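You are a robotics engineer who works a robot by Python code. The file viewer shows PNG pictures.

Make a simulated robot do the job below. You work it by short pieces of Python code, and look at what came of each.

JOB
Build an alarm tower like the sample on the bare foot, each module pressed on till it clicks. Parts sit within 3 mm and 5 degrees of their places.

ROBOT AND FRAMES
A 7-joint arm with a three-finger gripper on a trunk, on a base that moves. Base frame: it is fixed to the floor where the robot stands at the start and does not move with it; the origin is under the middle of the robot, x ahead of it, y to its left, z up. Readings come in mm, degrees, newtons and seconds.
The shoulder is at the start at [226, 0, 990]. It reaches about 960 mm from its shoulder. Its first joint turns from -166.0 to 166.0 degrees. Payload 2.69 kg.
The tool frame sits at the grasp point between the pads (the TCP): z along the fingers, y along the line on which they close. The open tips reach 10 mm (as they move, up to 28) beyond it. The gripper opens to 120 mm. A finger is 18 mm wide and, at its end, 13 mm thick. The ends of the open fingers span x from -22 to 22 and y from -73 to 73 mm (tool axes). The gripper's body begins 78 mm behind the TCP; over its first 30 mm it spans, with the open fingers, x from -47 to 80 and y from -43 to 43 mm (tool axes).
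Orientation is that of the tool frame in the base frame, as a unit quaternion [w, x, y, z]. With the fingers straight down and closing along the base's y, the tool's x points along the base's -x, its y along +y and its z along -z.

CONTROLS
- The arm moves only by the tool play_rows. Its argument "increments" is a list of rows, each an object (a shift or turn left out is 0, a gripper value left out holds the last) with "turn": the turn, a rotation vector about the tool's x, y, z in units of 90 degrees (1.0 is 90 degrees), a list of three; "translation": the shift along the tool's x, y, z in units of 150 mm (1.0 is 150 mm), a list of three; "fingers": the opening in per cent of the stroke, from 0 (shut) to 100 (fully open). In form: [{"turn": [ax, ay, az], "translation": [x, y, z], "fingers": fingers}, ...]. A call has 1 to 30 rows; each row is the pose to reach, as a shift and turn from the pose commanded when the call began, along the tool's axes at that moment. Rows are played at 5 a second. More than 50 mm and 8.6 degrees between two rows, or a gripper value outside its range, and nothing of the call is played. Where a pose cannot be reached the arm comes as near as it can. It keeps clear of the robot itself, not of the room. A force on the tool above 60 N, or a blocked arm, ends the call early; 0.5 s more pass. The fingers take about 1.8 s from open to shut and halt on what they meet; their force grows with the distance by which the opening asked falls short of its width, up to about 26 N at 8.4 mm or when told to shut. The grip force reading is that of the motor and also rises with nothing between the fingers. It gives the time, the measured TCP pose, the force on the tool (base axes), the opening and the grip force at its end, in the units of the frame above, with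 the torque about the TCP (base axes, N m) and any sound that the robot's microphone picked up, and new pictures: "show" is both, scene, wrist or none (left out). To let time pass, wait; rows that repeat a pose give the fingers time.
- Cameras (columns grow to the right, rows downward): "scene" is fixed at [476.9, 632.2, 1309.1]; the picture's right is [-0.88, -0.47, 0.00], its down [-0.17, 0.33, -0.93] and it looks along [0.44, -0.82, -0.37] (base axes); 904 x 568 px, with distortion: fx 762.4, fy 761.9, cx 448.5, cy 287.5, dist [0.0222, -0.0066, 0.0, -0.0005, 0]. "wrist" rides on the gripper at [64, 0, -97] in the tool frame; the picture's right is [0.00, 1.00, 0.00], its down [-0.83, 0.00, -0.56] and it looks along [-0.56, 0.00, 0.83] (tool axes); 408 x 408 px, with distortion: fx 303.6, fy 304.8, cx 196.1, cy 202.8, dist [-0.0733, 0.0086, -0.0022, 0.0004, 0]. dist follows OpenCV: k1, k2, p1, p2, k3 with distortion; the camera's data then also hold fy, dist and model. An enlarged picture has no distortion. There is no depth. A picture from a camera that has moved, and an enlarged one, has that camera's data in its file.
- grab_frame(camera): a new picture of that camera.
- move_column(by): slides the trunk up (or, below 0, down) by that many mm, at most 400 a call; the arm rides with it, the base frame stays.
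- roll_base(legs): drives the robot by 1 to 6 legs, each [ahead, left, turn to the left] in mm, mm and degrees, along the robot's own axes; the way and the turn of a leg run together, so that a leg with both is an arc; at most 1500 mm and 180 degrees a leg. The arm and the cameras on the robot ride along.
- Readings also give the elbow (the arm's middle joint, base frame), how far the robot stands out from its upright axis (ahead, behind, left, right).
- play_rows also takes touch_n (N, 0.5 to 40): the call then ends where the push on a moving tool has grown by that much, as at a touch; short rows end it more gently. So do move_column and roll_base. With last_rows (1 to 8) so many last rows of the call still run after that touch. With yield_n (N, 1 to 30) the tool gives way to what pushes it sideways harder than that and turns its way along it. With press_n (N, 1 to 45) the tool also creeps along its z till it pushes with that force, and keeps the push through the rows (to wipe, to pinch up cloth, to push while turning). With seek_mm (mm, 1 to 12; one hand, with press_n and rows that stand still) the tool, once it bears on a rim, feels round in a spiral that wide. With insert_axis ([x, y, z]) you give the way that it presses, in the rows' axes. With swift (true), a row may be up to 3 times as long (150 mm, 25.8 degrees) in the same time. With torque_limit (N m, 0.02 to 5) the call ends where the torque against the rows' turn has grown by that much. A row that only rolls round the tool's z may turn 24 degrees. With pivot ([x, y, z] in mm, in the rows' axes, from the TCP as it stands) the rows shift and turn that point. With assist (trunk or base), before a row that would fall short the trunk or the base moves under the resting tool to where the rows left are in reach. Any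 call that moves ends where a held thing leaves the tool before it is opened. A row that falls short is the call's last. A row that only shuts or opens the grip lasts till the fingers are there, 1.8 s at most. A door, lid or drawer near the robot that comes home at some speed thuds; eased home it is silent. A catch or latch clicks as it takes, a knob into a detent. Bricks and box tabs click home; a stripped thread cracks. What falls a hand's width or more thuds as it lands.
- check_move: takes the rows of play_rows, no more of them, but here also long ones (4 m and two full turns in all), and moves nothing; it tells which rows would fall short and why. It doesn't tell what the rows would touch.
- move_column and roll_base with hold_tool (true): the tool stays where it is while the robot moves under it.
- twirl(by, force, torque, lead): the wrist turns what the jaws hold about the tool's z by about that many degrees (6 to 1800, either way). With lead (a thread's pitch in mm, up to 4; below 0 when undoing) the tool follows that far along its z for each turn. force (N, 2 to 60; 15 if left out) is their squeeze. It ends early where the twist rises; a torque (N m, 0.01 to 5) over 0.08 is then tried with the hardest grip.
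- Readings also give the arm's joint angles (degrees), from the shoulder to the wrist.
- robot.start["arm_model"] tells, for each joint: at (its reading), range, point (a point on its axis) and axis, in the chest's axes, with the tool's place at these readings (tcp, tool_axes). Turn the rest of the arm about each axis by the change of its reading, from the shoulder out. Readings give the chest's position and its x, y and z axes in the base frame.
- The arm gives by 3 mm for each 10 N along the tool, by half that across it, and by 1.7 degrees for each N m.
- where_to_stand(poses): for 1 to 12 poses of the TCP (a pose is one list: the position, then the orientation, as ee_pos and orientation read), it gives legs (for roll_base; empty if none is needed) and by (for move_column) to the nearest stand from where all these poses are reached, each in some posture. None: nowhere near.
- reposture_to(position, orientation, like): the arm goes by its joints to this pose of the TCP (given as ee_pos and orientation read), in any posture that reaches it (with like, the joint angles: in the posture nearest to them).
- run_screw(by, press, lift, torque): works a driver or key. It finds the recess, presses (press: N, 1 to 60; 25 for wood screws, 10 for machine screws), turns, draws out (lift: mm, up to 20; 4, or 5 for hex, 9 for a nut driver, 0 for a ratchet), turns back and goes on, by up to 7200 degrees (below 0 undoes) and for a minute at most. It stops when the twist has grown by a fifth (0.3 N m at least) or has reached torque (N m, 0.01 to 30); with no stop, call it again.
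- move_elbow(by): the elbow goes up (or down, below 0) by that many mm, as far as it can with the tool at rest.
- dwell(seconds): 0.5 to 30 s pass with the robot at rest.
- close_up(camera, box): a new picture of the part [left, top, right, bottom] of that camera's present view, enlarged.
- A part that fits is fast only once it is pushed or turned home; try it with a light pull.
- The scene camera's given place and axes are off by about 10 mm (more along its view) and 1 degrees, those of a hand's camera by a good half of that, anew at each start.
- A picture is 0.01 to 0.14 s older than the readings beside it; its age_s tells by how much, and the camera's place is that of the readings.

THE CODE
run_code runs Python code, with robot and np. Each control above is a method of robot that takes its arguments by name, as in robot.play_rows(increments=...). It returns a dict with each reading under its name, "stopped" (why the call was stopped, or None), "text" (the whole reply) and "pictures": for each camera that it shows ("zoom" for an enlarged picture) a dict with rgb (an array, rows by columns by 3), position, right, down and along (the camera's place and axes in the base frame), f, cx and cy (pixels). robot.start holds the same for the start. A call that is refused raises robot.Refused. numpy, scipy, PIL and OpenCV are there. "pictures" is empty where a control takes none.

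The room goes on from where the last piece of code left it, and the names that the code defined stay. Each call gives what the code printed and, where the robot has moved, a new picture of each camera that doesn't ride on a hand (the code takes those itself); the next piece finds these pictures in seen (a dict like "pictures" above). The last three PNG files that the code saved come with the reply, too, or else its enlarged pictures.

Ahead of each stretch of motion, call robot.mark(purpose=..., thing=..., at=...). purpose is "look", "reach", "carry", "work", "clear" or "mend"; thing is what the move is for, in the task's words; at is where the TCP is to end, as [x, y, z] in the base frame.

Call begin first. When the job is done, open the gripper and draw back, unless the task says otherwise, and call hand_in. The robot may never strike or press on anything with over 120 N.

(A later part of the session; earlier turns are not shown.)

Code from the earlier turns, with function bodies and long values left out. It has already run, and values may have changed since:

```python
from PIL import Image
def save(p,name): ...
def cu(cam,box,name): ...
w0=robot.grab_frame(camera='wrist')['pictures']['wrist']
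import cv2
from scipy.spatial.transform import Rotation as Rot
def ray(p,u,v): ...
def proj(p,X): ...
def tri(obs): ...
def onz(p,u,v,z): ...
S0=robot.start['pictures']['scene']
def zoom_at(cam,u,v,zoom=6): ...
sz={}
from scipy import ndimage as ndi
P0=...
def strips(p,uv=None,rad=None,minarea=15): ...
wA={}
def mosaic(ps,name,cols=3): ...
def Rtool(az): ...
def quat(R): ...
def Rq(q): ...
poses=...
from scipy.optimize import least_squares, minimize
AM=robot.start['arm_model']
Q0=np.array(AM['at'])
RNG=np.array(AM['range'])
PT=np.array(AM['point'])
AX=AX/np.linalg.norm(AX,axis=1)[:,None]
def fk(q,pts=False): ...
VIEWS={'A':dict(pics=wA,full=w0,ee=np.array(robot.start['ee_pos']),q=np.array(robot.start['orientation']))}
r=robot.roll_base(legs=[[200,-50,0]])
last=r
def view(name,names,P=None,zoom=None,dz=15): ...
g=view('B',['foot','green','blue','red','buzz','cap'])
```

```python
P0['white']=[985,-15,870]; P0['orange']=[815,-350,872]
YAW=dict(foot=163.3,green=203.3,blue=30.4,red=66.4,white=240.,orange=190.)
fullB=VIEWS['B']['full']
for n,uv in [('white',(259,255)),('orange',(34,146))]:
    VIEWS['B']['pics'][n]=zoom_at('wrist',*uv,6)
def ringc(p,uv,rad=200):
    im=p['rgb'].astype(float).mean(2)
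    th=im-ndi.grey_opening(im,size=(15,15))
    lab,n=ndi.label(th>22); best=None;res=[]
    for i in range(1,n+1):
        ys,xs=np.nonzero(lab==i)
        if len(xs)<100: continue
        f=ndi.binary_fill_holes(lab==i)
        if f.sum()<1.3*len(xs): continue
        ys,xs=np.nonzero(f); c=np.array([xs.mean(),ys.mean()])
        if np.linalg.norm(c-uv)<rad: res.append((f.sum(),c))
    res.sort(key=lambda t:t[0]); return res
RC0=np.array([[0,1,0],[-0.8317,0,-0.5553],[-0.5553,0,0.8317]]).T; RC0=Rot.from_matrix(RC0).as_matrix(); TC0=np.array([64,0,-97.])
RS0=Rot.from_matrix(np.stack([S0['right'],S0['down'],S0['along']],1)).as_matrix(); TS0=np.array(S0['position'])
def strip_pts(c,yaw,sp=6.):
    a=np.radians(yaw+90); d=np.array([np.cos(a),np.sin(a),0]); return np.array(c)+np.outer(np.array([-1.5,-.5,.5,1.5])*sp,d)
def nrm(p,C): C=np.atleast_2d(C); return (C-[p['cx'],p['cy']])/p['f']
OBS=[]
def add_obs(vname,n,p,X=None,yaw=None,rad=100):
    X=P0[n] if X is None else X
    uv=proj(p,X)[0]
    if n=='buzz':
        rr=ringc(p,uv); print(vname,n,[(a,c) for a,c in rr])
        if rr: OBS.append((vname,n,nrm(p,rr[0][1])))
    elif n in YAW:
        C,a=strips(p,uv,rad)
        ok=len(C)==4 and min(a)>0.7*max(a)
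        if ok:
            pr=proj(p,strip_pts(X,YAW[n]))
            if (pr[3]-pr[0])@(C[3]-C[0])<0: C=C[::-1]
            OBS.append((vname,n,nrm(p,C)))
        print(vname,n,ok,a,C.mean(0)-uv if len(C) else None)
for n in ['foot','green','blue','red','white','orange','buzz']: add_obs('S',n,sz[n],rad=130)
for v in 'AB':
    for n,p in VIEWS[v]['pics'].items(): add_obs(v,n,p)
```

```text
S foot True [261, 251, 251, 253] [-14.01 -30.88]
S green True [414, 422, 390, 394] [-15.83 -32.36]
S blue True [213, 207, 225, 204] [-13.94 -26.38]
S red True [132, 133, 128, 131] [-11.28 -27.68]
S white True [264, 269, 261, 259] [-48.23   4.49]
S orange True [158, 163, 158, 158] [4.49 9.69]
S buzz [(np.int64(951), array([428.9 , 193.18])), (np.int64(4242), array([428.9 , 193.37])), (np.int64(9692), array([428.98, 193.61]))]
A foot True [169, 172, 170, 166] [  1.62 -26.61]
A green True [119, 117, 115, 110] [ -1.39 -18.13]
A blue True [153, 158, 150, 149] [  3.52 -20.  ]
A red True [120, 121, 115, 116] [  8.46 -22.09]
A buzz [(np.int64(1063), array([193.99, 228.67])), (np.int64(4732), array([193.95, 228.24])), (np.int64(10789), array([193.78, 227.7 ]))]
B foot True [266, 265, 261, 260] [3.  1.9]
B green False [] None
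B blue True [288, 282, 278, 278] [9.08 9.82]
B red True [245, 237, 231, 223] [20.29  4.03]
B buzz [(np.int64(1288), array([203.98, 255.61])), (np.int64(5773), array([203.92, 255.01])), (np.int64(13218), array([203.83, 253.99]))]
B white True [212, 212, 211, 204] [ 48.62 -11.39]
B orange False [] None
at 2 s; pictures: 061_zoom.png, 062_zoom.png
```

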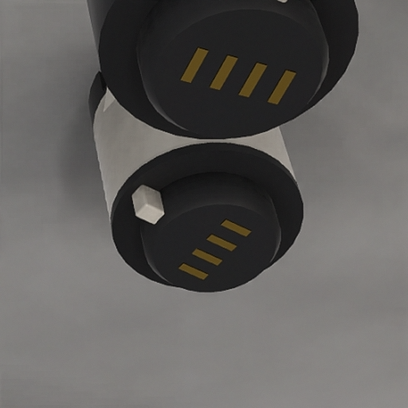

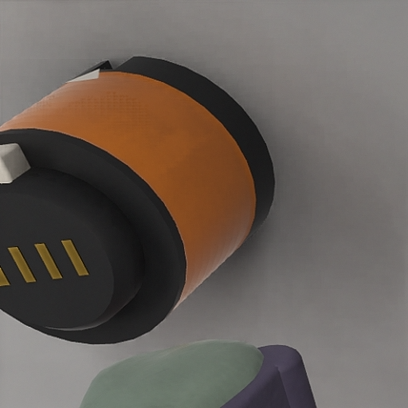

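```python
CAL={}
def rv(v): return Rot.from_rotvec(np.radians(v)).as_matrix()
def BA(verbose=True,extra=None):
    names=sorted({o[1] for o in OBS}); vs=sorted({o[0] for o in OBS}-{'S'})
    x0=[0]*12+[6.0]
    for n in names: x0+=list(P0[n])+[YAW.get(n,0)]
    x0+=[0]*6*len(vs); x0=np.array(x0,float)
    io=13; iv=13+4*len(names)
    def cams(x):
        c={'S':(RS0@rv(x[3:6]),TS0+x[0:3])}
        Rc=RC0@rv(x[9:12]); Tc=TC0+x[6:9]
        for i,v in enumerate(vs):
            d=x[iv+6*i:iv+6*i+6]; R=rv(d[3:])@Rq(VIEWS[v]['q']); t=VIEWS[v]['ee']+d[:3]
            c[v]=(R@Rc,t+R@Tc)
        return c,Rc,Tc
    def res(x,show=False):
        c,Rc,Tc=cams(x); out=[]
        for v,n,C in OBS:
            j=io+4*names.index(n)
            X=strip_pts(x[j:j+3],x[j+3],x[12]) if len(C)==4 else x[None,j:j+3]
            Y=(X-c[v][1])@c[v][0]; e=Y[:,:2]/Y[:,2:]-C
            s=(0.5/4570 if v=='S' else 0.4/1700); m=e.mean(0)
            out+=list(((e-m)/s).ravel()); out+=list(m/(s*2))
            if show: print(v,n,m*Y[0,2],np.abs(e-m).max()*Y[0,2])
        out+=list(x[0:3]/10)+list(x[3:6]/0.8)+list(x[6:9]/4)+list(x[9:12]/0.5)+[(x[12]-6)/0.1]
        zs=np.array([x[io+4*names.index(n)+2] for n in ['green','blue','red','white','orange'] if n in names]); out+=list((zs-zs.mean())/0.1)
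        for k,n in enumerate(names): out.append((x[io+4*k+3]-x0[io+4*k+3])/1000)
        for i,v in enumerate(vs): out+=list(x[iv+6*i:iv+6*i+3]/0.4)+list(x[iv+6*i+3:iv+6*i+6]/0.1)
        if extra: out+=list(extra(x,Rc,Tc,{n:x[io+4*k:io+4*k+4] for k,n in enumerate(names)}))
        return np.array(out)
    r=least_squares(res,x0,x_scale='jac'); x=r.x
    sd=np.sqrt(np.diag(np.linalg.inv(r.jac.T@r.jac)))
    c,Rc,Tc=cams(x); CAL.update(cams=c,Rc=Rc,Tc=Tc,sp=x[12])
    if verbose: res(x,True)
    print('cost',r.cost,len(r.fun)-len(x)); print('scene',x[:6],sd[:6]); print('hand',x[6:12],sd[6:12],'sp',x[12],sd[12])
    for k,n in enumerate(names):
        j=io+4*k; print(n,x[j:j+4],sd[j:j+4]); P0[n]=list(x[j:j+3])
        if n in YAW: YAW[n]=x[j+3]
    for i,v in enumerate(vs): print(v,x[iv+6*i:iv+6*i+6])
BA()
```

```text
S foot [0.01 0.03] 0.03416212788423403
S green [-0.01  0.  ] 0.05166999514576504
S blue [ 0.02 -0.03] 0.09631950238314387
S red [-0.02  0.02] 0.056060319772188276
S white [ 0.01 -0.01] 0.02997001475006989
S orange [ 0. -0.] 0.029617882298816116
S buzz [-0.01 -0.01] 0.0
A foot [0.03 0.05] 0.022060943187022
A green [-0.02 -0.03] 0.03183003691716358
A blue [0.01 0.02] 0.06947025441186433
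A red [-0.01 -0.03] 0.030637925473022406
A buzz [ 0.01 -0.02] 0.0
B foot [-0.02 -0.01] 0.029301708012196157
B blue [ 0.01 -0.  ] 0.03730568336152267
B red [-0. -0.] 0.029790321577582768
B buzz [-0.  0.] 0.0
B white [0.01 0.01] 0.07759833181330827
cost 4.700557337018302 136
scene [ 1.85 -0.41 -9.22 -0.43 -0.5  -0.03] [4.54 4.5  4.01 0.1  0.21 0.15]
hand [ 0.29  0.06 -1.47 -0.1   0.38 -0.19] [3.74 3.74 3.72 0.16 0.17 0.17] sp 6.0181772734640075 0.027257873096387615
blue [ 897.86 -143.54  857.67   30.88] [4.09 4.   4.05 0.35]
buzz [ 726.55 -153.99  840.63   -0.  ] [   3.94    3.87    3.96 1000.  ]
foot [879.82 -20.87 927.82 163.02] [3.97 3.92 3.93 0.36]
green [922.92 129.46 857.68 203.44] [4.08 4.02 4.05 0.4 ]
orange [ 819.03 -332.36  857.68  188.06] [4.2  4.3  4.05 0.56]
red [ 966.72 -306.97  857.68   66.71] [4.4  4.28 4.06 0.36]
white [996.03   2.03 857.67 239.99] [4.21 4.09 4.05 0.4 ]
A [ 0.02  0.09  0.05  0.01 -0.01  0.02]
B [-0.02 -0.09 -0.04 -0.01  0.01 -0.  ]
at 2 s; pictures: none, as the robot has not moved
```

```python
def corr(p,v):
    R,t=CAL['cams'][v] if isinstance(v,str) else v
    q=dict(p); q.update(position=t,right=R[:,0],down=R[:,1],along=R[:,2]); return q
def toolcam(p): return corr(p,(CAL['Rc'],CAL['Tc']))
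def circ(c,r,z,n=180):
    a=np.linspace(0,2*np.pi,n); return np.stack([c[0]+r*np.cos(a),c[1]+r*np.sin(a),np.full(n,z)],1)
def draw(p,curves,sc=1,gam=0.6):
    im=(255*(p['rgb']/255.)**gam).astype(np.uint8)
    im=cv2.resize(im,None,fx=sc,fy=sc,interpolation=cv2.INTER_CUBIC)
    for X in curves:
        for u,v in proj(p,X): 
            if abs(u)<1e4 and abs(v)<1e4: cv2.circle(im,(int(round((u+.5)*sc-.5)),int(round((v+.5)*sc-.5))),1,(255,0,255),-1)
    return im
def az3(a): return np.array([np.cos(np.radians(a)),np.sin(np.radians(a)),0])
def oncyl(p,u,v,c,r):
    o,d=ray(p,u,v); oc=o[:2]-np.array(c[:2]); A=d[:2]@d[:2];B=oc@d[:2];C=oc@oc-r*r
    t=(-B-np.sqrt(B*B-A*C))/A; X=o+t*d; return np.degrees(np.arctan2(X[1]-c[1],X[0]-c[0])),X[2]
p=corr(sz['green'],'S'); c=P0['green']
for uv in [(440,509),(430,456),(420,276),(420,256)]: print(oncyl(p,*uv,c,25))
Image.fromarray(draw(p,[circ(c,25,800,90),circ(c,25,846,90),circ(c,17.5,846,90),circ(c,16,857.5,90)],2)[80:1060,500:1320]).save('o1.png')
p=corr(sz['red'],'S'); c=P0['red']
Image.fromarray(draw(p,[np.array(c)+25*az3(YAW['red'])+np.outer(np.arange(-60,0,2),[0,0,1])],3)[350:1400,900:1800]).save('o2.png')
p=toolcam(fullB)
pts=[[x,y,10] for x,y in [(-9,-60),(9,-60),(-22,60),(-4,60),(4,60),(22,60)]]
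Image.fromarray(draw(p,[pts],3,0.8)).save('o3.png')
```

```text
(np.float64(118.67402659368398), np.float64(797.270803252614))
(np.float64(116.70298867868246), np.float64(808.1453087039558))
(np.float64(119.2184134556991), np.float64(844.2655899491501))
(np.float64(119.90656739663831), np.float64(848.1949547348372))
at 2 s; pictures: o1.png, o2.png, o3.png
```

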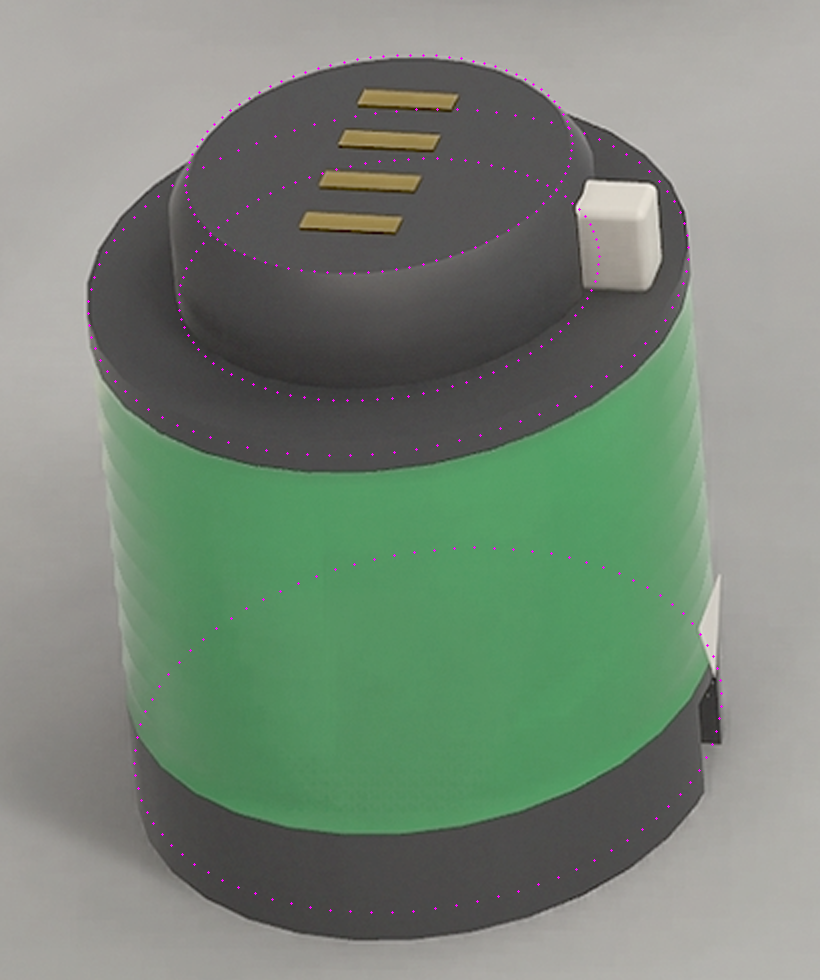

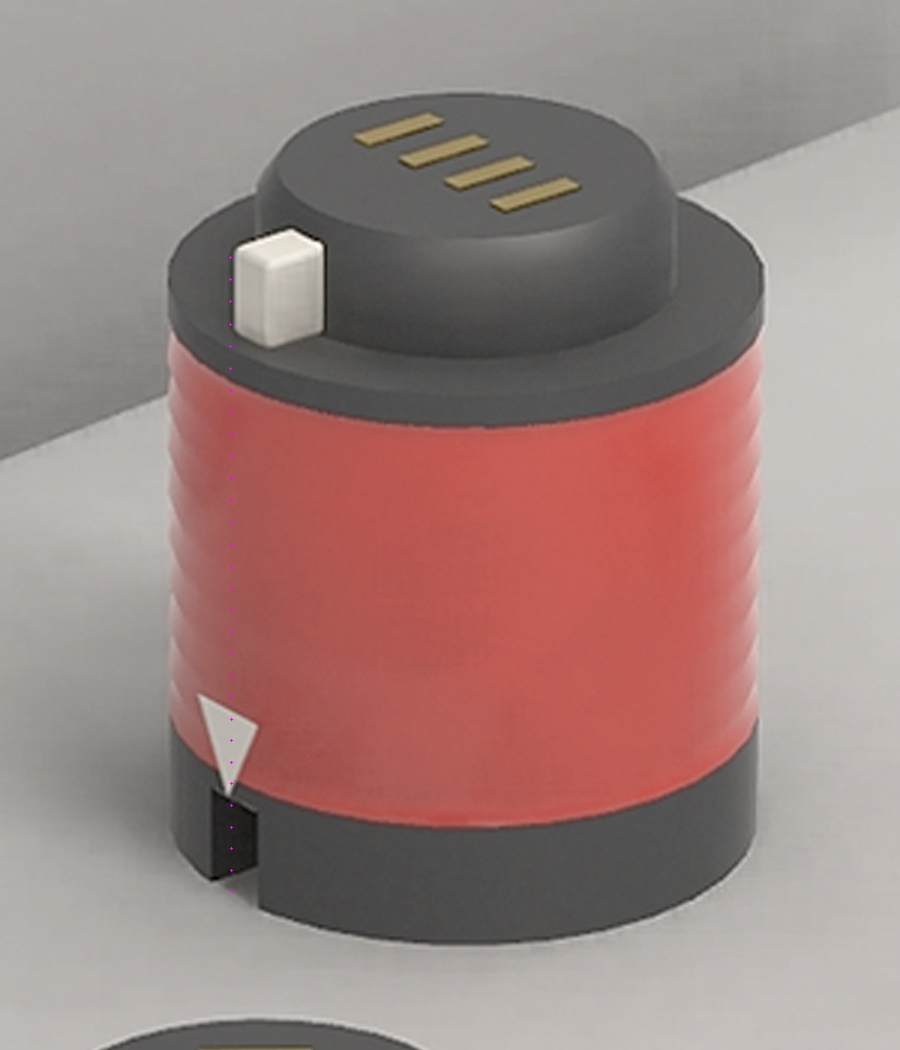

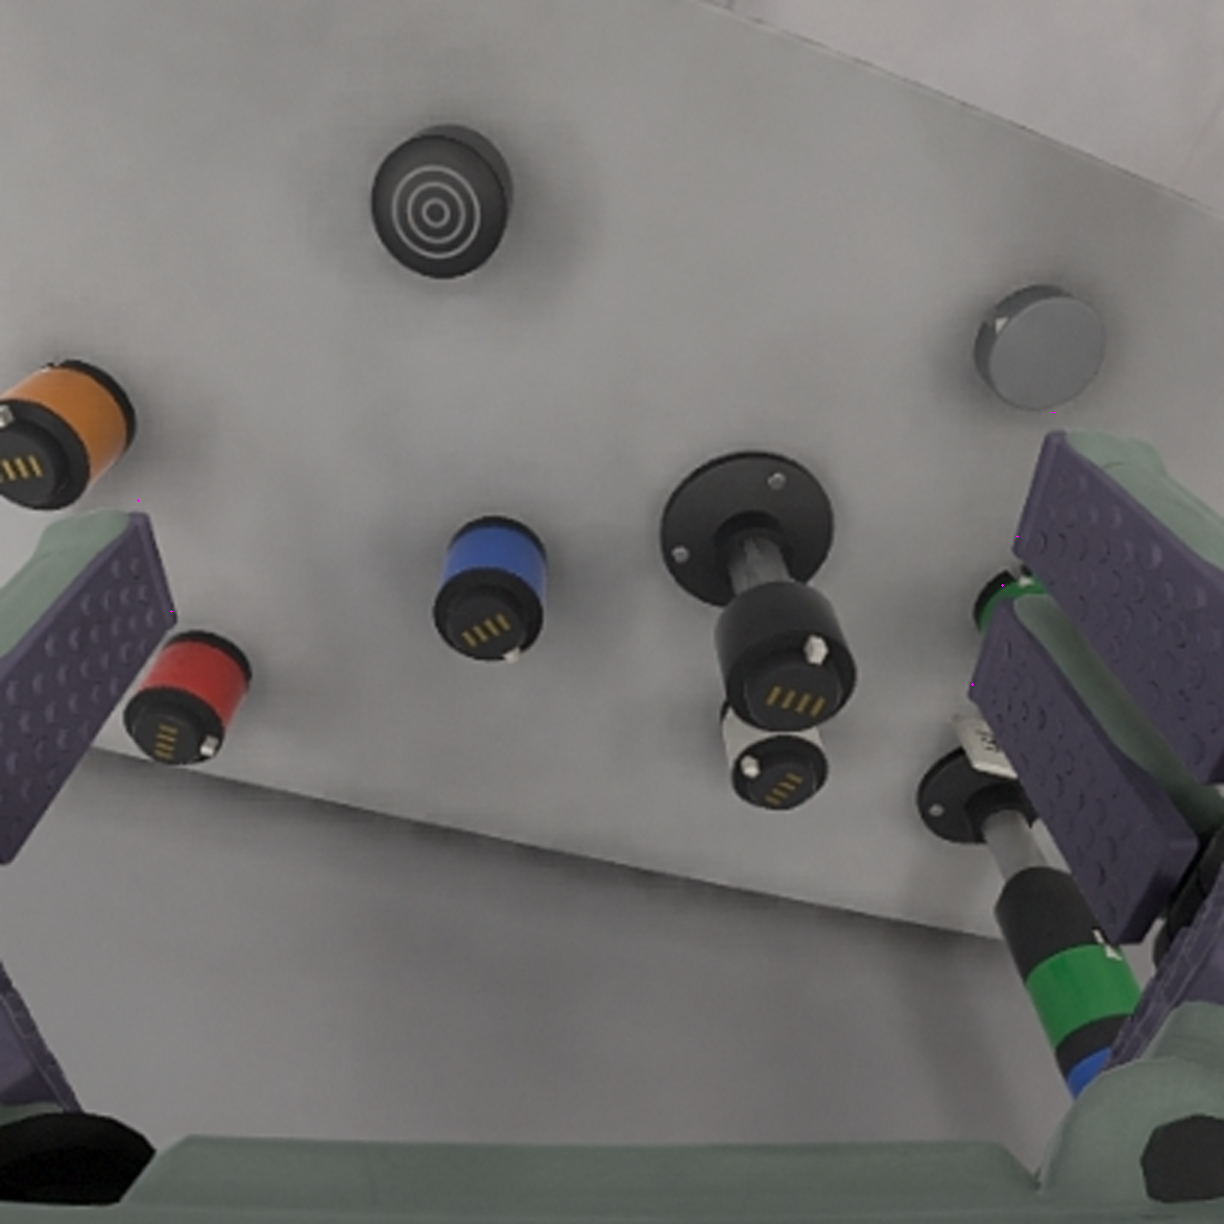

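```python
from scipy.interpolate import BSpline
def cur():
    R=Rq(last['orientation']); return np.array(last['ee_pos'],float),R,np.degrees(np.arctan2(R[1,0],R[0,0]))%360
def path_rows(ctrl,daz=0,fingers=None,vmax=40,wmax=8,turnwin=(0,1),nmin=3,level=True,fwin=(0,0.6),ret=False):
    p0,R0,a0=cur()
    C=np.vstack([p0]+[np.array(c,float) for c in ctrl]); k=min(2,len(C)-1)
    kn=np.r_[[0]*k,np.linspace(0,1,len(C)-k+1),[1]*k]
    D=BSpline(kn,C,k)(np.linspace(0,1,600)); s=np.r_[0,np.cumsum(np.linalg.norm(np.diff(D,axis=0),axis=1))]; L=max(s[-1],1e-6); s=s/L if L>1e-5 else np.linspace(0,1,600)
    A=daz*np.clip((s-turnwin[0])/(turnwin[1]-turnwin[0]),0,1)
    tau=np.r_[0,np.cumsum(np.maximum(np.diff(s)*L/vmax,np.abs(np.diff(A))/wmax))]
    n=nmin
    while True:
        w=np.minimum(1,np.minimum((np.arange(n)+1)/2.5,(n-np.arange(n))/3.0))
        if w.sum()>=tau[-1]: break
        n+=1
    tt=np.cumsum(w)/w.sum()*tau[-1]
    tilt=Rot.from_matrix(R0@Rtool(a0).T).as_rotvec()
    rows=[];W=[]
    f0=last['opening']/1.2
    for t in tt:
        u=np.interp(t,tau,s); p=np.array([np.interp(t,tau,D[:,j]) for j in range(3)]); a=a0+np.interp(t,tau,A)
        R=Rot.from_rotvec(tilt*((1-u) if level else 1)).as_matrix()@Rtool(a)
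        row=dict(translation=(R0.T@(p-p0)/150).tolist(),turn=(Rot.from_matrix(R0.T@R).as_rotvec()/(np.pi/2)).tolist())
        if fingers is not None: row['fingers']=float(np.clip(f0+(fingers-f0)*np.clip((u-fwin[0])/max(fwin[1]-fwin[0],1e-6),0,1),0,100))
        rows.append(row);W.append(np.r_[p,a])
    return (rows,np.array(W)) if ret else rows
def play(rows,**kw):
    global last
    r=robot.play_rows(increments=rows,**kw); last=r
    print(r['text']); p,R,a=cur(); print('az',round(a,2),'tilt',np.degrees(R[:2,2]))
    return r
G=np.array(P0['green'])
tgt=[G[0],G[1],908]
rows,W=path_rows([[G[0],G[1],1040],tgt],daz=35,fingers=66,turnwin=(0,0.85),ret=True)
print(W); print(robot.check_move(increments=rows)['text'])
```

```text
[[ 737.29  -88.84 1087.77  181.61]
 [ 756.22  -66.58 1082.22  184.84]
 [ 779.73  -38.93 1074.2   188.88]
 [ 803.02  -11.54 1064.74  192.92]
 [ 825.97   15.45 1053.49  196.96]
 [ 848.39   41.82 1039.95  200.99]
 [ 869.94   67.16 1023.38  205.03]
 [ 889.94   90.67 1002.73  209.07]
 [ 907.04  110.78  976.67  213.1 ]
 [ 918.84  124.66  944.45  215.  ]
 [ 922.48  128.94  920.37  215.  ]
 [ 922.92  129.46  908.    215.  ]]
every row is in reach
at 2 s; pictures: scene
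```

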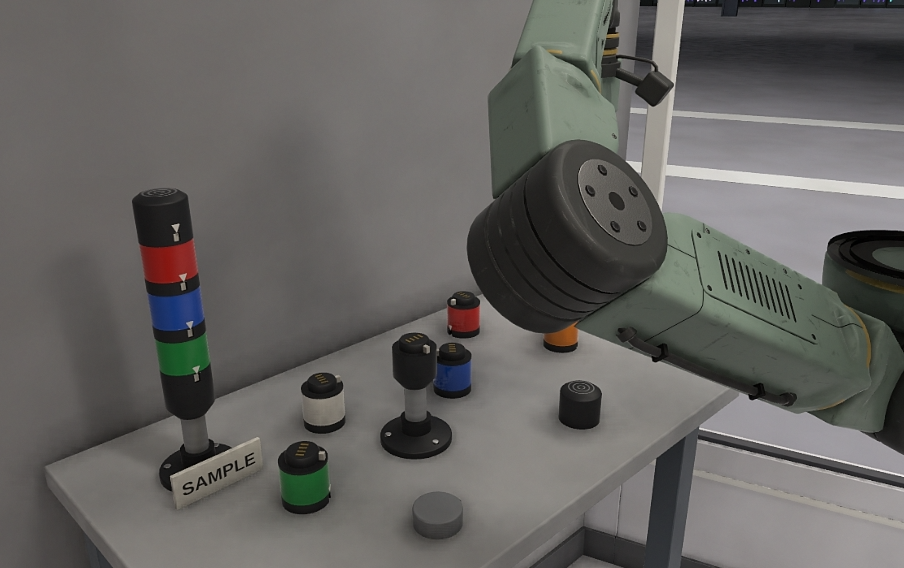

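```python
robot.mark(purpose='reach',thing='green module',at=[float(G[0]),float(G[1]),834.])
play(rows)
view('C',['green','foot','white'])
add_obs('C','green',VIEWS['C']['pics']['green'])
```

```text
t: 4.7
ee_pos: [922.7, 129.7, 906.7]
orientation: [0.0, -0.301, 0.954, 0.0]
ft_force: [-0.6, -0.2, -0.1]
ft_torque: [0.0, -0.03, -0.01]
opening: 79.1
grasp_force: 0.1
joint angles: [-67.4, 104.0, 81.3, 91.8, 75.5, 98.0, 118.4]
elbow: [592.6, 257.8, 1083.6]
joints allow a turn about the tool's z of: [50.0, -290.0]
trunk travel left (down, up): [-567.0, 46.0]
robot x, y, heading: [200.3, -48.7, -0.1]
stands out: [774.0, 306.0, 377.0, 306.0]
chest position: [322.7, -49.6, 992.1]
chest axes: [[1.0, 0.0, 0.0], [0.0, 1.0, 0.0], [0.0, 0.0, 1.0]]
az 215.02 tilt [0. 0.]
C ['green'] [ 870.8   92.3 1003.4] [-0.5777, 0.8163, -0.0007] [0.4535, 0.3203, -0.8317]
C green False [] None
at 5 s; pictures: scene, v_C.png
```

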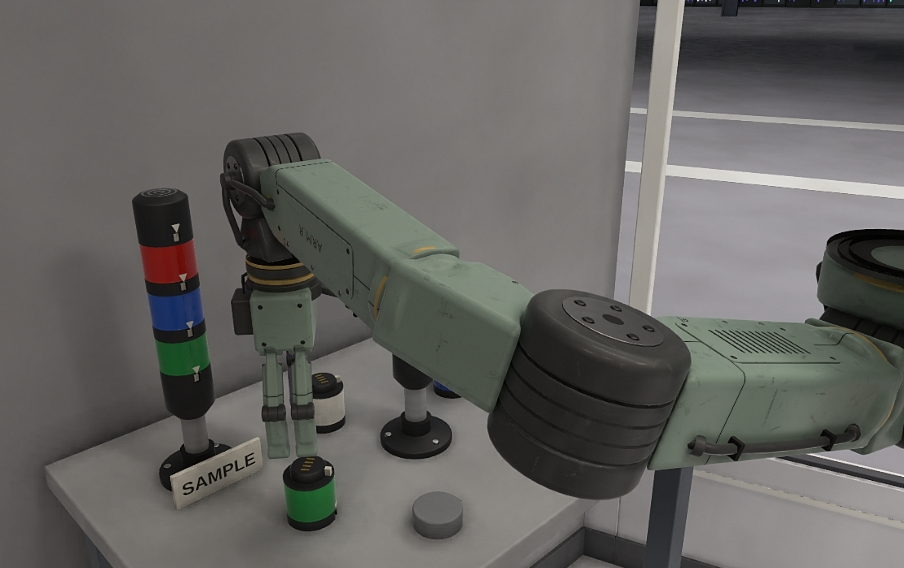

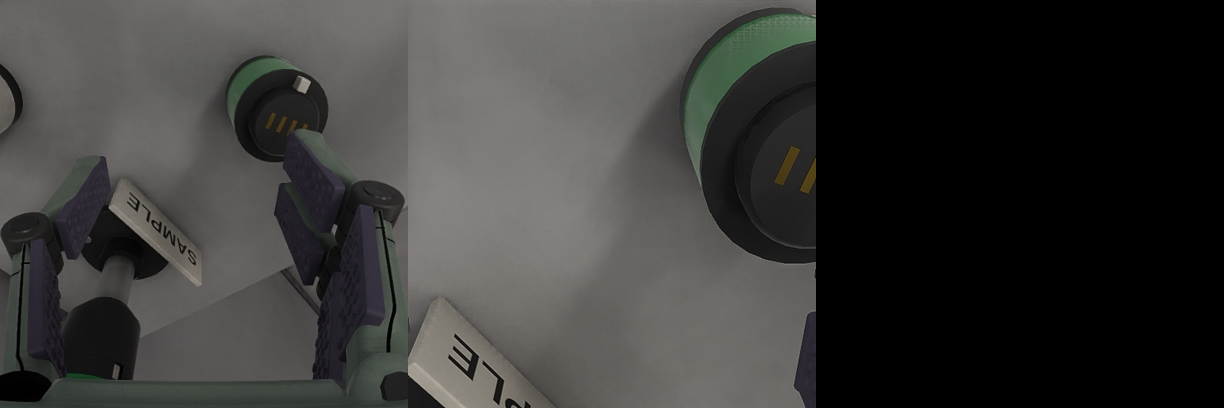

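```python
s1=robot.grab_frame(camera='scene')['pictures']['scene']
zg1=zoom_at('scene',310,490); save(zg1,'g1.png')
wg=zoom_at('wrist',278,110,3); save(wg,'g2.png')
C,a=strips(zg1); print(C,a)
X=np.array([onz(corr(zg1,'S'),*c,P0['green'][2]) for c in C]); d=X[3]-X[0]; print(X.mean(0),np.linalg.norm(d),np.degrees(np.arctan2(d[1],d[0]))+90)
def wcam(p):
    t,R,a=cur(); return corr(p,(R@CAL['Rc'],t+R@CAL['Tc']))
C,a=strips(wg); print(C,a)
X=np.array([onz(wcam(wg),*c,P0['green'][2]) for c in C]); print(X)
df=np.abs(s1['rgb'].astype(float)-S0['rgb']).clip(0,80)*3
Image.fromarray(df.astype(np.uint8)).save('df.png')
```

```text
[[457.51 265.12]
 [470.89 241.73]
 [484.27 218.77]
 [497.28 196.06]] [487, 480, 472, 473]
[879.58 165.05 857.68] 18.125151205123856 17.879728851188474
[[244.65 220.11]
 [276.19 230.86]
 [307.41 241.35]
 [338.19 251.76]] [645, 643, 638, 633]
[[879.45 159.43 857.68]
 [877.65 165.17 857.68]
 [875.82 170.9  857.68]
 [873.99 176.65 857.68]]
at 5 s; pictures: g1.png, g2.png, df.png
```

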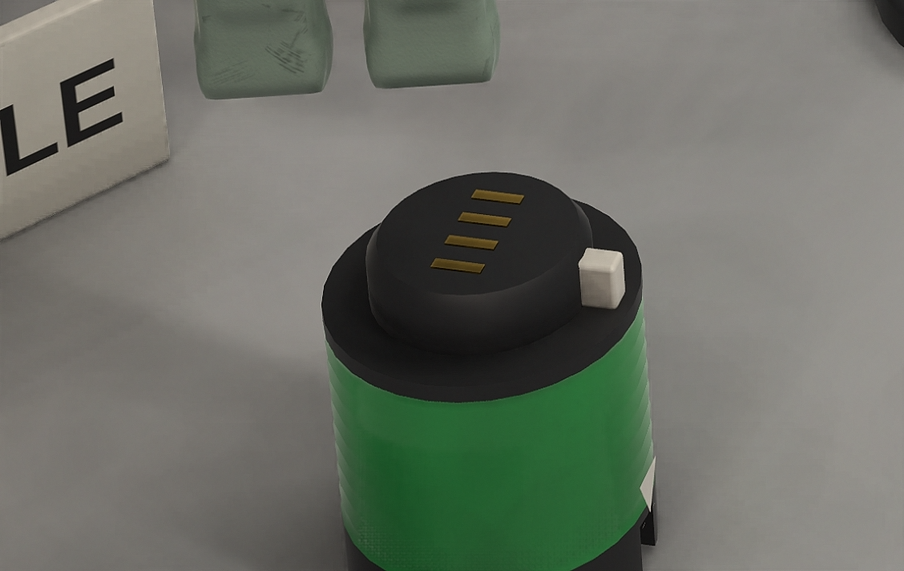

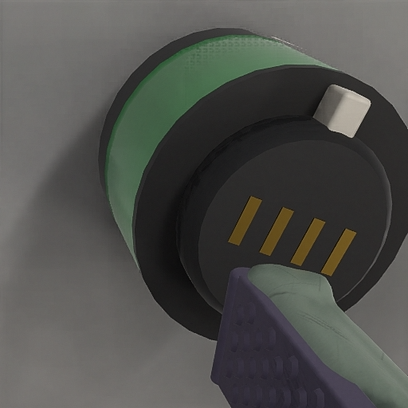

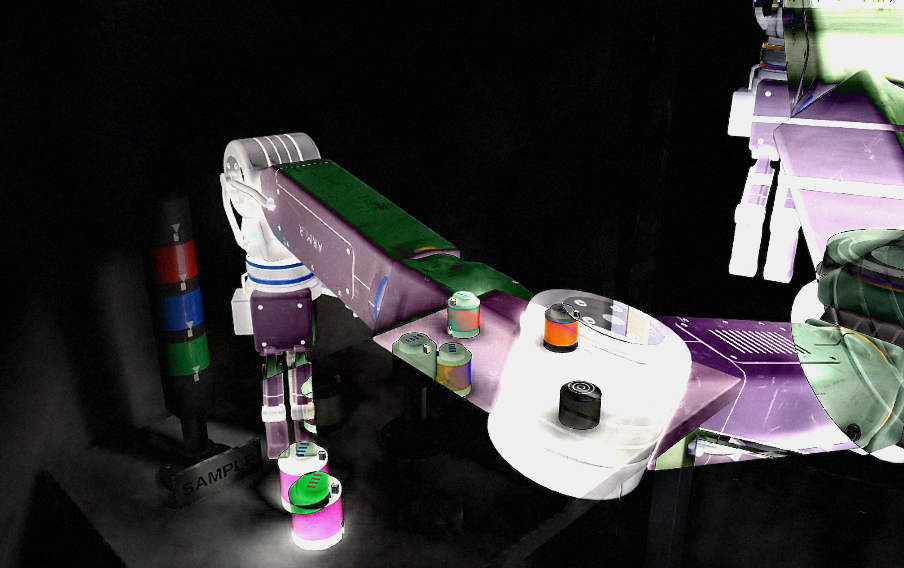

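```python
P0['green2']=[878,166,857.7]; YAW['green2']=197.7
add_obs('S','green2',zg1,rad=200); add_obs('C','green2',wg,rad=150)
def ex1(x,Rc,Tc,o): return [(o['green2'][2]-o['green'][2])/0.1]
BA(verbose=False,extra=ex1)
G=np.array(P0['green2'])
robot.mark(purpose='reach',thing='green module',at=[float(G[0]),float(G[1]),834.])
rows,W=path_rows([[G[0],G[1],906],[G[0],G[1],892]],daz=-3,vmax=25,ret=True); print(W)
play(rows)
view('D',['green2','foot','white'],dz=8)
add_obs('D','green2',VIEWS['D']['pics']['green2'])
BA(verbose=False,extra=ex1)
```

```text
S green2 True [487, 480, 472, 473] [ 41.67 -88.83]
C green2 True [645, 643, 638, 633] [-0.33 -2.05]
cost 6.238829801440145 154
scene [-3.3  -3.08 -9.32 -0.44 -0.55 -0.08] [2.61 1.28 3.98 0.09 0.21 0.13]
hand [ 4.72 -2.33 -1.51 -0.07  0.47 -0.26] [2.04 2.1  3.72 0.13 0.15 0.17] sp 6.011982913509718 0.025484432634838957
blue [ 892.99 -144.98  857.86   30.96] [2.59 2.43 3.84 0.35]
buzz [ 721.9  -155.76  840.85    0.  ] [   2.43    2.22    3.83 1000.  ]
foot [874.91 -22.5  927.9  163.12] [2.32 2.18 3.79 0.35]
green [917.63 127.84 857.89 203.51] [2.2  2.   3.84 0.4 ]
green2 [874.27 163.38 857.9  197.74] [2.02 1.87 3.84 0.24]
orange [ 814.51 -333.8   857.88  188.13] [2.95 2.82 3.85 0.56]
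red [ 961.92 -308.    857.88   66.82] [3.12 2.95 3.85 0.34]
white [990.83   0.65 857.87 240.07] [2.56 2.37 3.84 0.39]
A [ 0.01  0.01  0.08  0.   -0.02  0.01]
B [-0.08  0.07 -0.04  0.02  0.02 -0.  ]
C [ 0.07 -0.07 -0.02 -0.01 -0.01  0.01]
[[916.13 134.27 906.54 214.65]
 [903.02 143.39 905.68 213.9 ]
 [886.79 154.68 902.8  212.96]
 [876.77 161.64 897.67 212.33]
 [874.27 163.38 892.   212.02]]
t: 6.0
ee_pos: [874.3, 165.5, 892.4]
orientation: [-0.001, -0.276, 0.961, -0.002]
ft_force: [1.2, -0.5, -0.1]
ft_torque: [-0.01, -0.01, -0.02]
opening: 79.1
grasp_force: 0.1
joint angles: [-76.8, 102.2, 80.0, 99.7, 76.0, 97.5, 123.1]
elbow: [536.9, 283.1, 1072.6]
joints allow a turn about the tool's z of: [50.0, -140.0]
trunk travel left (down, up): [-567.0, 46.0]
robot x, y, heading: [200.3, -48.7, -0.1]
stands out: [725.0, 306.0, 402.0, 306.0]
chest position: [322.7, -49.6, 992.1]
chest axes: [[1.0, -0.0001, 0.0], [0.0001, 1.0, -0.0001], [0.0, 0.0001, 1.0]]
az 212.05 tilt [-0.05 -0.25]
D ['green2'] [820.6 130.  990.2] [-0.5343, 0.8453, -0.0001] [0.4676, 0.2954, -0.8331]
D green2 False [] None
cost 6.238829778873205 154
scene [-3.3  -3.08 -9.32 -0.44 -0.55 -0.08] [2.61 1.28 3.98 0.09 0.21 0.13]
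hand [ 4.72 -2.33 -1.51 -0.07  0.47 -0.26] [2.04 2.1  3.72 0.13 0.15 0.17] sp 6.011983023180753 0.025484350717384203
blue [ 892.99 -144.98  857.86   30.96] [2.59 2.43 3.84 0.35]
buzz [ 721.9  -155.76  840.85    0.  ] [   2.43    2.22    3.83 1000.  ]
foot [874.91 -22.5  927.9  163.12] [2.32 2.18 3.79 0.35]
green [917.63 127.84 857.89 203.51] [2.2  2.   3.84 0.4 ]
green2 [874.27 163.38 857.9  197.74] [2.02 1.87 3.84 0.24]
orange [ 814.51 -333.8   857.88  188.13] [2.95 2.82 3.85 0.56]
red [ 961.92 -308.    857.88   66.82] [3.12 2.95 3.85 0.34]
white [990.83   0.65 857.87 240.07] [2.56 2.37 3.84 0.39]
A [ 0.01  0.01  0.08  0.   -0.02  0.01]
B [-0.08  0.07 -0.04  0.02  0.02 -0.  ]
C [ 0.07 -0.07 -0.02 -0.01 -0.01  0.01]
at 6 s; pictures: scene, v_D.png
```

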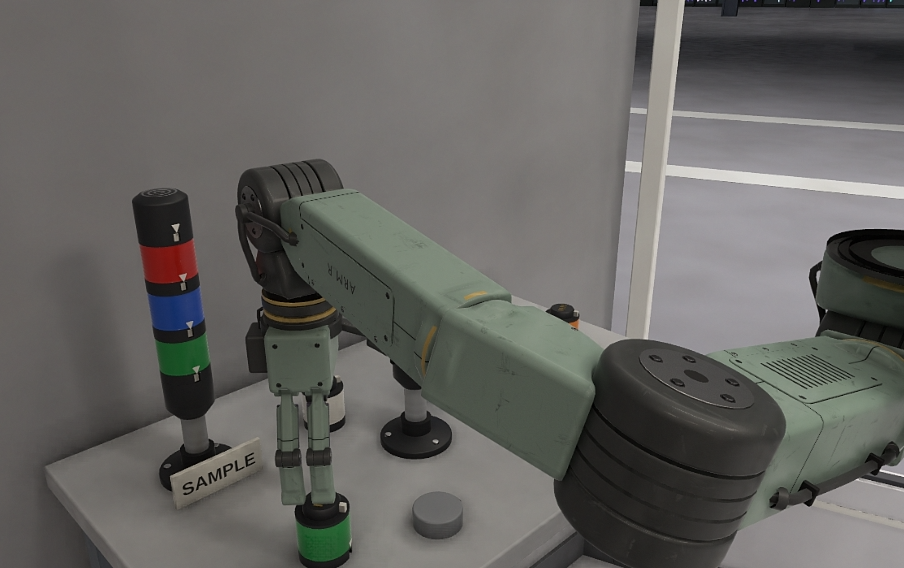

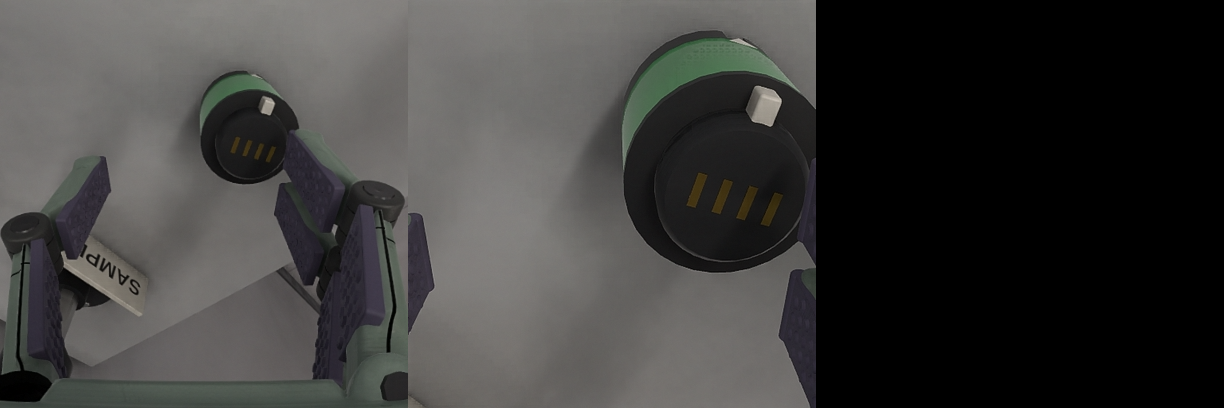

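```python
OBS[:]=[o for o in OBS if o[1]!='green2']
BA(verbose=False)
def meas(p,z,uv=None,rad=None):
    C,a=strips(p,uv,rad)
    X=np.array([onz(p,*c,z) for c in C]); d=X[-1]-X[0]
    print(a,X.mean(0),'len',round(np.linalg.norm(d),2),'yaw',round((np.degrees(np.arctan2(d[1],d[0]))+90)%180,2),'age',p.get('age_s')); return X.mean(0)
zg2=zoom_at('scene',323,520); wg2=zoom_at('wrist',250,130,2.5)
save(zg2,'g1.png'); save(wg2,'g2.png')
print(zg1['age_s'],wg['age_s'])
meas(wcam(wg2),P0['green'][2])
meas(corr(zg2,'S'),P0['green'][2])
for uv in [(45,466),(496,290),(741,379),(489,567)]: print(onz(corr(S0,'S'),*uv,797.3))
```

```text
cost 4.700555276413862 136
scene [ 1.85 -0.41 -9.22 -0.43 -0.5  -0.03] [4.54 4.5  4.01 0.1  0.21 0.15]
hand [ 0.29  0.06 -1.47 -0.1   0.38 -0.19] [3.74 3.74 3.72 0.16 0.17 0.17] sp 6.018176703218509 0.02725803096467624
blue [ 897.86 -143.54  857.67   30.88] [4.09 4.   4.05 0.35]
buzz [ 726.55 -153.99  840.63    0.  ] [   3.94    3.87    3.96 1000.  ]
foot [879.82 -20.87 927.82 163.02] [3.97 3.92 3.93 0.36]
green [922.92 129.46 857.68 203.44] [4.08 4.02 4.05 0.4 ]
orange [ 819.03 -332.36  857.68  188.06] [4.2  4.3  4.05 0.56]
red [ 966.72 -306.97  857.68   66.71] [4.39 4.28 4.06 0.36]
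white [996.03   2.03 857.67 239.99] [4.21 4.09 4.05 0.4 ]
A [ 0.02  0.09  0.05  0.01 -0.01  0.02]
B [-0.02 -0.09 -0.04 -0.01  0.01 -0.  ]
0.07 0.038
[438, 422, 398, 388] [854.82 186.12 857.68] len 17.92 yaw 17.23 age 0.051
Traceback (most recent call last):
  File "code18", line 12, in <module>
    meas(corr(zg2,'S'),P0['green'][2])
    ~~~~^^^^^^^^^^^^^^^^^^^^^^^^^^^^^^
  File "code18", line 6, in meas
    X=np.array([onz(p,*c,z) for c in C]); d=X[-1]-X[0]
                                            ~^^^^
IndexError: index -1 is out of bounds for axis 0 with size 0
at 6 s; pictures: g1.png, g2.png
```

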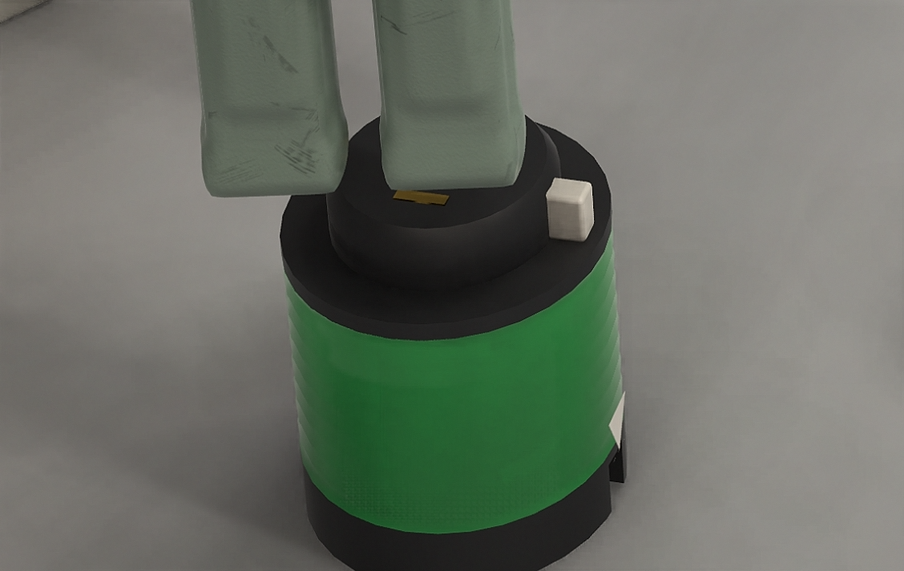

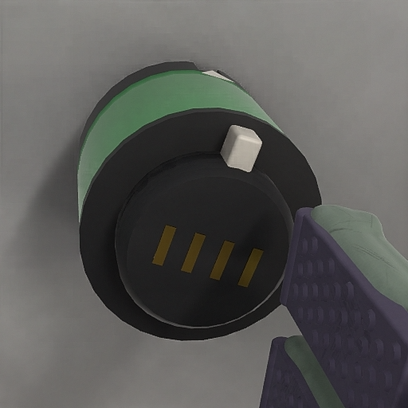

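```python
meas(wcam(VIEWS['D']['pics']['green2']),P0['green'][2])
last=robot.dwell(seconds=0.5); print(last['text'])
wg3=zoom_at('wrist',250,130,2.5); save(wg3,'g2.png')
meas(wcam(wg3),P0['green'][2])
print(strips(wg2)[0],strips(wg3)[0])
zg3=zoom_at('scene',323,520); save(zg3,'g1.png')
```

```text
[320, 307, 290, 281] [854.83 186.13 857.68] len 17.9 yaw 17.31 age 0.051
t: 6.5
ee_pos: [874.4, 165.4, 892.8]
orientation: [-0.002, -0.276, 0.961, -0.001]
ft_force: [-0.4, -0.4, -0.3]
mean force: [-0.54, 0.06, 0.23]
ft_torque: [0.0, -0.05, -0.01]
opening: 79.1
grasp_force: 0.1
joint angles: [-76.8, 102.2, 80.0, 99.6, 75.9, 97.6, 123.1]
elbow: [539.6, 285.4, 1073.6]
trunk travel left (down, up): [-567.0, 46.0]
robot x, y, heading: [200.3, -48.7, -0.1]
stands out: [726.0, 306.0, 402.0, 306.0]
chest position: [322.7, -49.6, 992.1]
chest axes: [[1.0, 0.0, 0.0], [0.0, 1.0, 0.0], [0.0, 0.0, 1.0]]
[419, 402, 375, 369] [854.81 186.23 857.68] len 17.94 yaw 17.32 age 0.026
[[163.68 244.7 ]
 [192.72 252.34]
 [221.49 259.76]
 [250.01 267.1 ]] [[164.12 244.13]
 [193.1  251.74]
 [221.8  259.11]
 [250.33 266.3 ]]
at 7 s; pictures: scene, g2.png, g1.png
```

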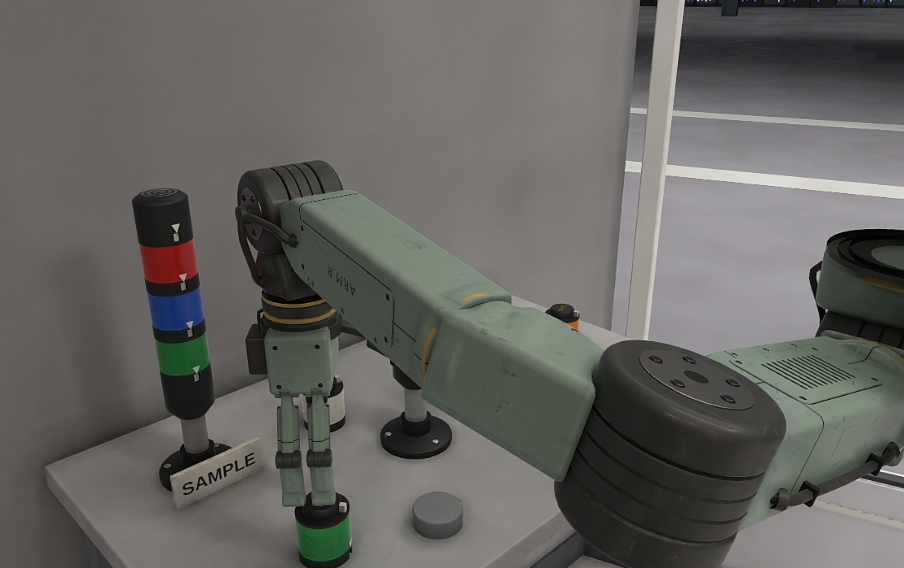

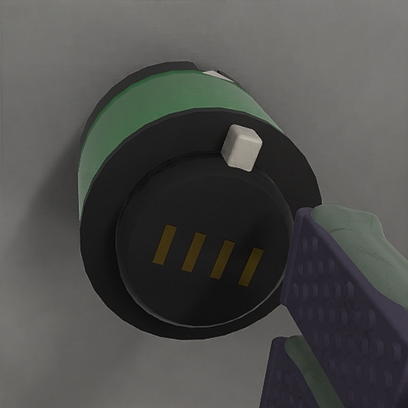

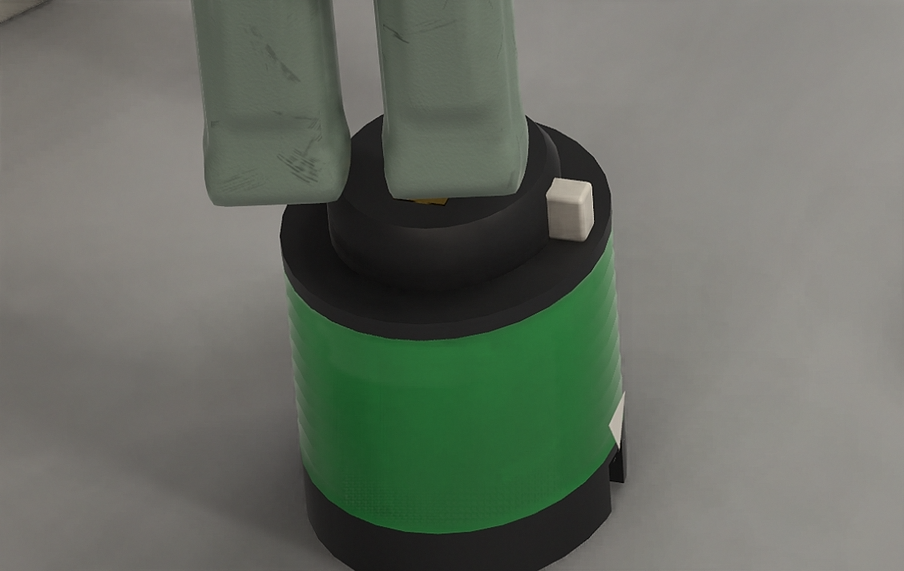

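```python
t,R,a=cur()
VIEWS['D']=dict(pics={'green2':wg3},ee=t,q=np.array(last['orientation']))
P0['green2']=[854.8,186.2,857.7]; YAW['green2']=197.3
add_obs('D','green2',wg3,rad=120)
def edgefit(p,c,specs,free='xy',search=10,chan=None,iters=3):
    # specs: (radius, dz from c[2], az from, az to); returns refined centre
    im=p['rgb'].astype(float); im=ndi.gaussian_filter(im,(0.8,0.8,0)); c=np.array(c,float)
    for it in range(iters):
        L=[];E=[];N=[]
        for r_,dz,a0,a1 in specs:
            for a in np.linspace(a0,a1,max(4,int(abs(a1-a0)/3))):
                l=r_*az3(a)+[0,0,dz]; uv,uv2=proj(p,[c+l,c+r_*az3(a+1)+[0,0,dz]])
                tn=uv2-uv; tn/=np.linalg.norm(tn); n=np.array([-tn[1],tn[0]])
                ss=np.arange(-search,search+.01,0.25)/(1 if it==0 else 2); Q=uv+np.outer(ss,n)
                if Q.min()<1 or Q[:,0].max()>im.shape[1]-2 or Q[:,1].max()>im.shape[0]-2: continue
                V=np.stack([ndi.map_coordinates(im[...,k],[Q[:,1],Q[:,0]],order=1) for k in range(3)],1)
                g=np.linalg.norm(ndi.gaussian_filter1d(V,3,axis=0,order=1),axis=1); j=g.argmax()
                L.append(l);E.append(Q[j]);N.append(n)
        L,E,N=map(np.array,(L,E,N)); ix=['xyz'.index(k) for k in free]
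        def f(d):
            cc=c.copy(); cc[ix]+=d; return ((proj(p,cc+L)-E)*N).sum(1)
        r=least_squares(f,np.zeros(len(ix)),loss='cauchy',f_scale=0.7); c[ix]+=r.x
    return c,round(float(np.median(np.abs(r.fun))),2),len(E)
ps=corr(zg3,'S')
ref=edgefit(corr(sz['green'],'S'),P0['green'],[(25,-13.3,60,190),(25,-49.5,60,180)]); print(ref,ref[0]-P0['green'])
e=edgefit(ps,P0['green2'],[(25,-13.3,60,190),(25,-49.5,60,180)],search=16); print(e)
cS=e[0]-(ref[0]-P0['green']); print(cS)
OBS.append(('S','green2',nrm(zg3,proj(ps,cS))))
o,d=ray(ps,367,196); ot=R.T@(o-t); dt=R.T@d; print('finger gap in tool frame',ot+dt*(50-ot[1])/dt[1])
BA(verbose=False,extra=ex1)
ps=corr(zg3,'S'); o,d=ray(ps,367,196); ot=R.T@(o-t); dt=R.T@d; print('finger gap in tool frame',ot+dt*(50-ot[1])/dt[1])
FG=(t.copy(),R.copy(),nrm(zg3,[367,196])[0])
```

```text
D green2 True [419, 402, 375, 369] [-12.16  -4.68]
(array([922.82, 129.58, 857.68]), 0.13, 83) [-0.1   0.12  0.  ]
(array([857.05, 183.8 , 857.7 ]), 0.13, 83)
[857.15 183.68 857.7 ]
finger gap in tool frame [-2.73 50.   21.81]
cost 6.482092237086305 148
scene [-3.44 -1.65 -9.03 -0.46 -0.57 -0.12] [2.66 1.42 3.99 0.09 0.21 0.12]
hand [ 4.33 -2.12 -1.47 -0.03  0.47 -0.27] [2.1  2.18 3.72 0.13 0.16 0.17] sp 6.019173295315658 0.0262075075770852
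blue [ 893.8  -144.88  856.86   30.96] [2.78 2.58 3.82 0.35]
buzz [ 722.31 -155.69  840.04    0.  ] [   2.56    2.32    3.82 1000.  ]
foot [875.64 -22.15 927.12 163.14] [2.52 2.37 3.78 0.35]
green [918.41 128.43 856.87 203.52] [2.45 2.25 3.82 0.4 ]
green2 [852.53 182.54 856.87 197.43] [2.2  2.04 3.82 0.26]
orange [ 815.31 -334.33  856.86  188.15] [3.07 2.86 3.82 0.56]
red [ 962.92 -308.21  856.87   66.85] [3.29 3.07 3.82 0.34]
white [991.75   1.09 856.86 240.09] [2.8  2.6  3.82 0.39]
A [-0.08  0.04  0.08 -0.   -0.01  0.01]
B [ 0.02  0.03 -0.12  0.01  0.01  0.01]
D [ 0.07 -0.07  0.06  0.   -0.    0.  ]
finger gap in tool frame [ 1.55 50.   23.79]
at 7 s; pictures: none, as the robot has not moved
```

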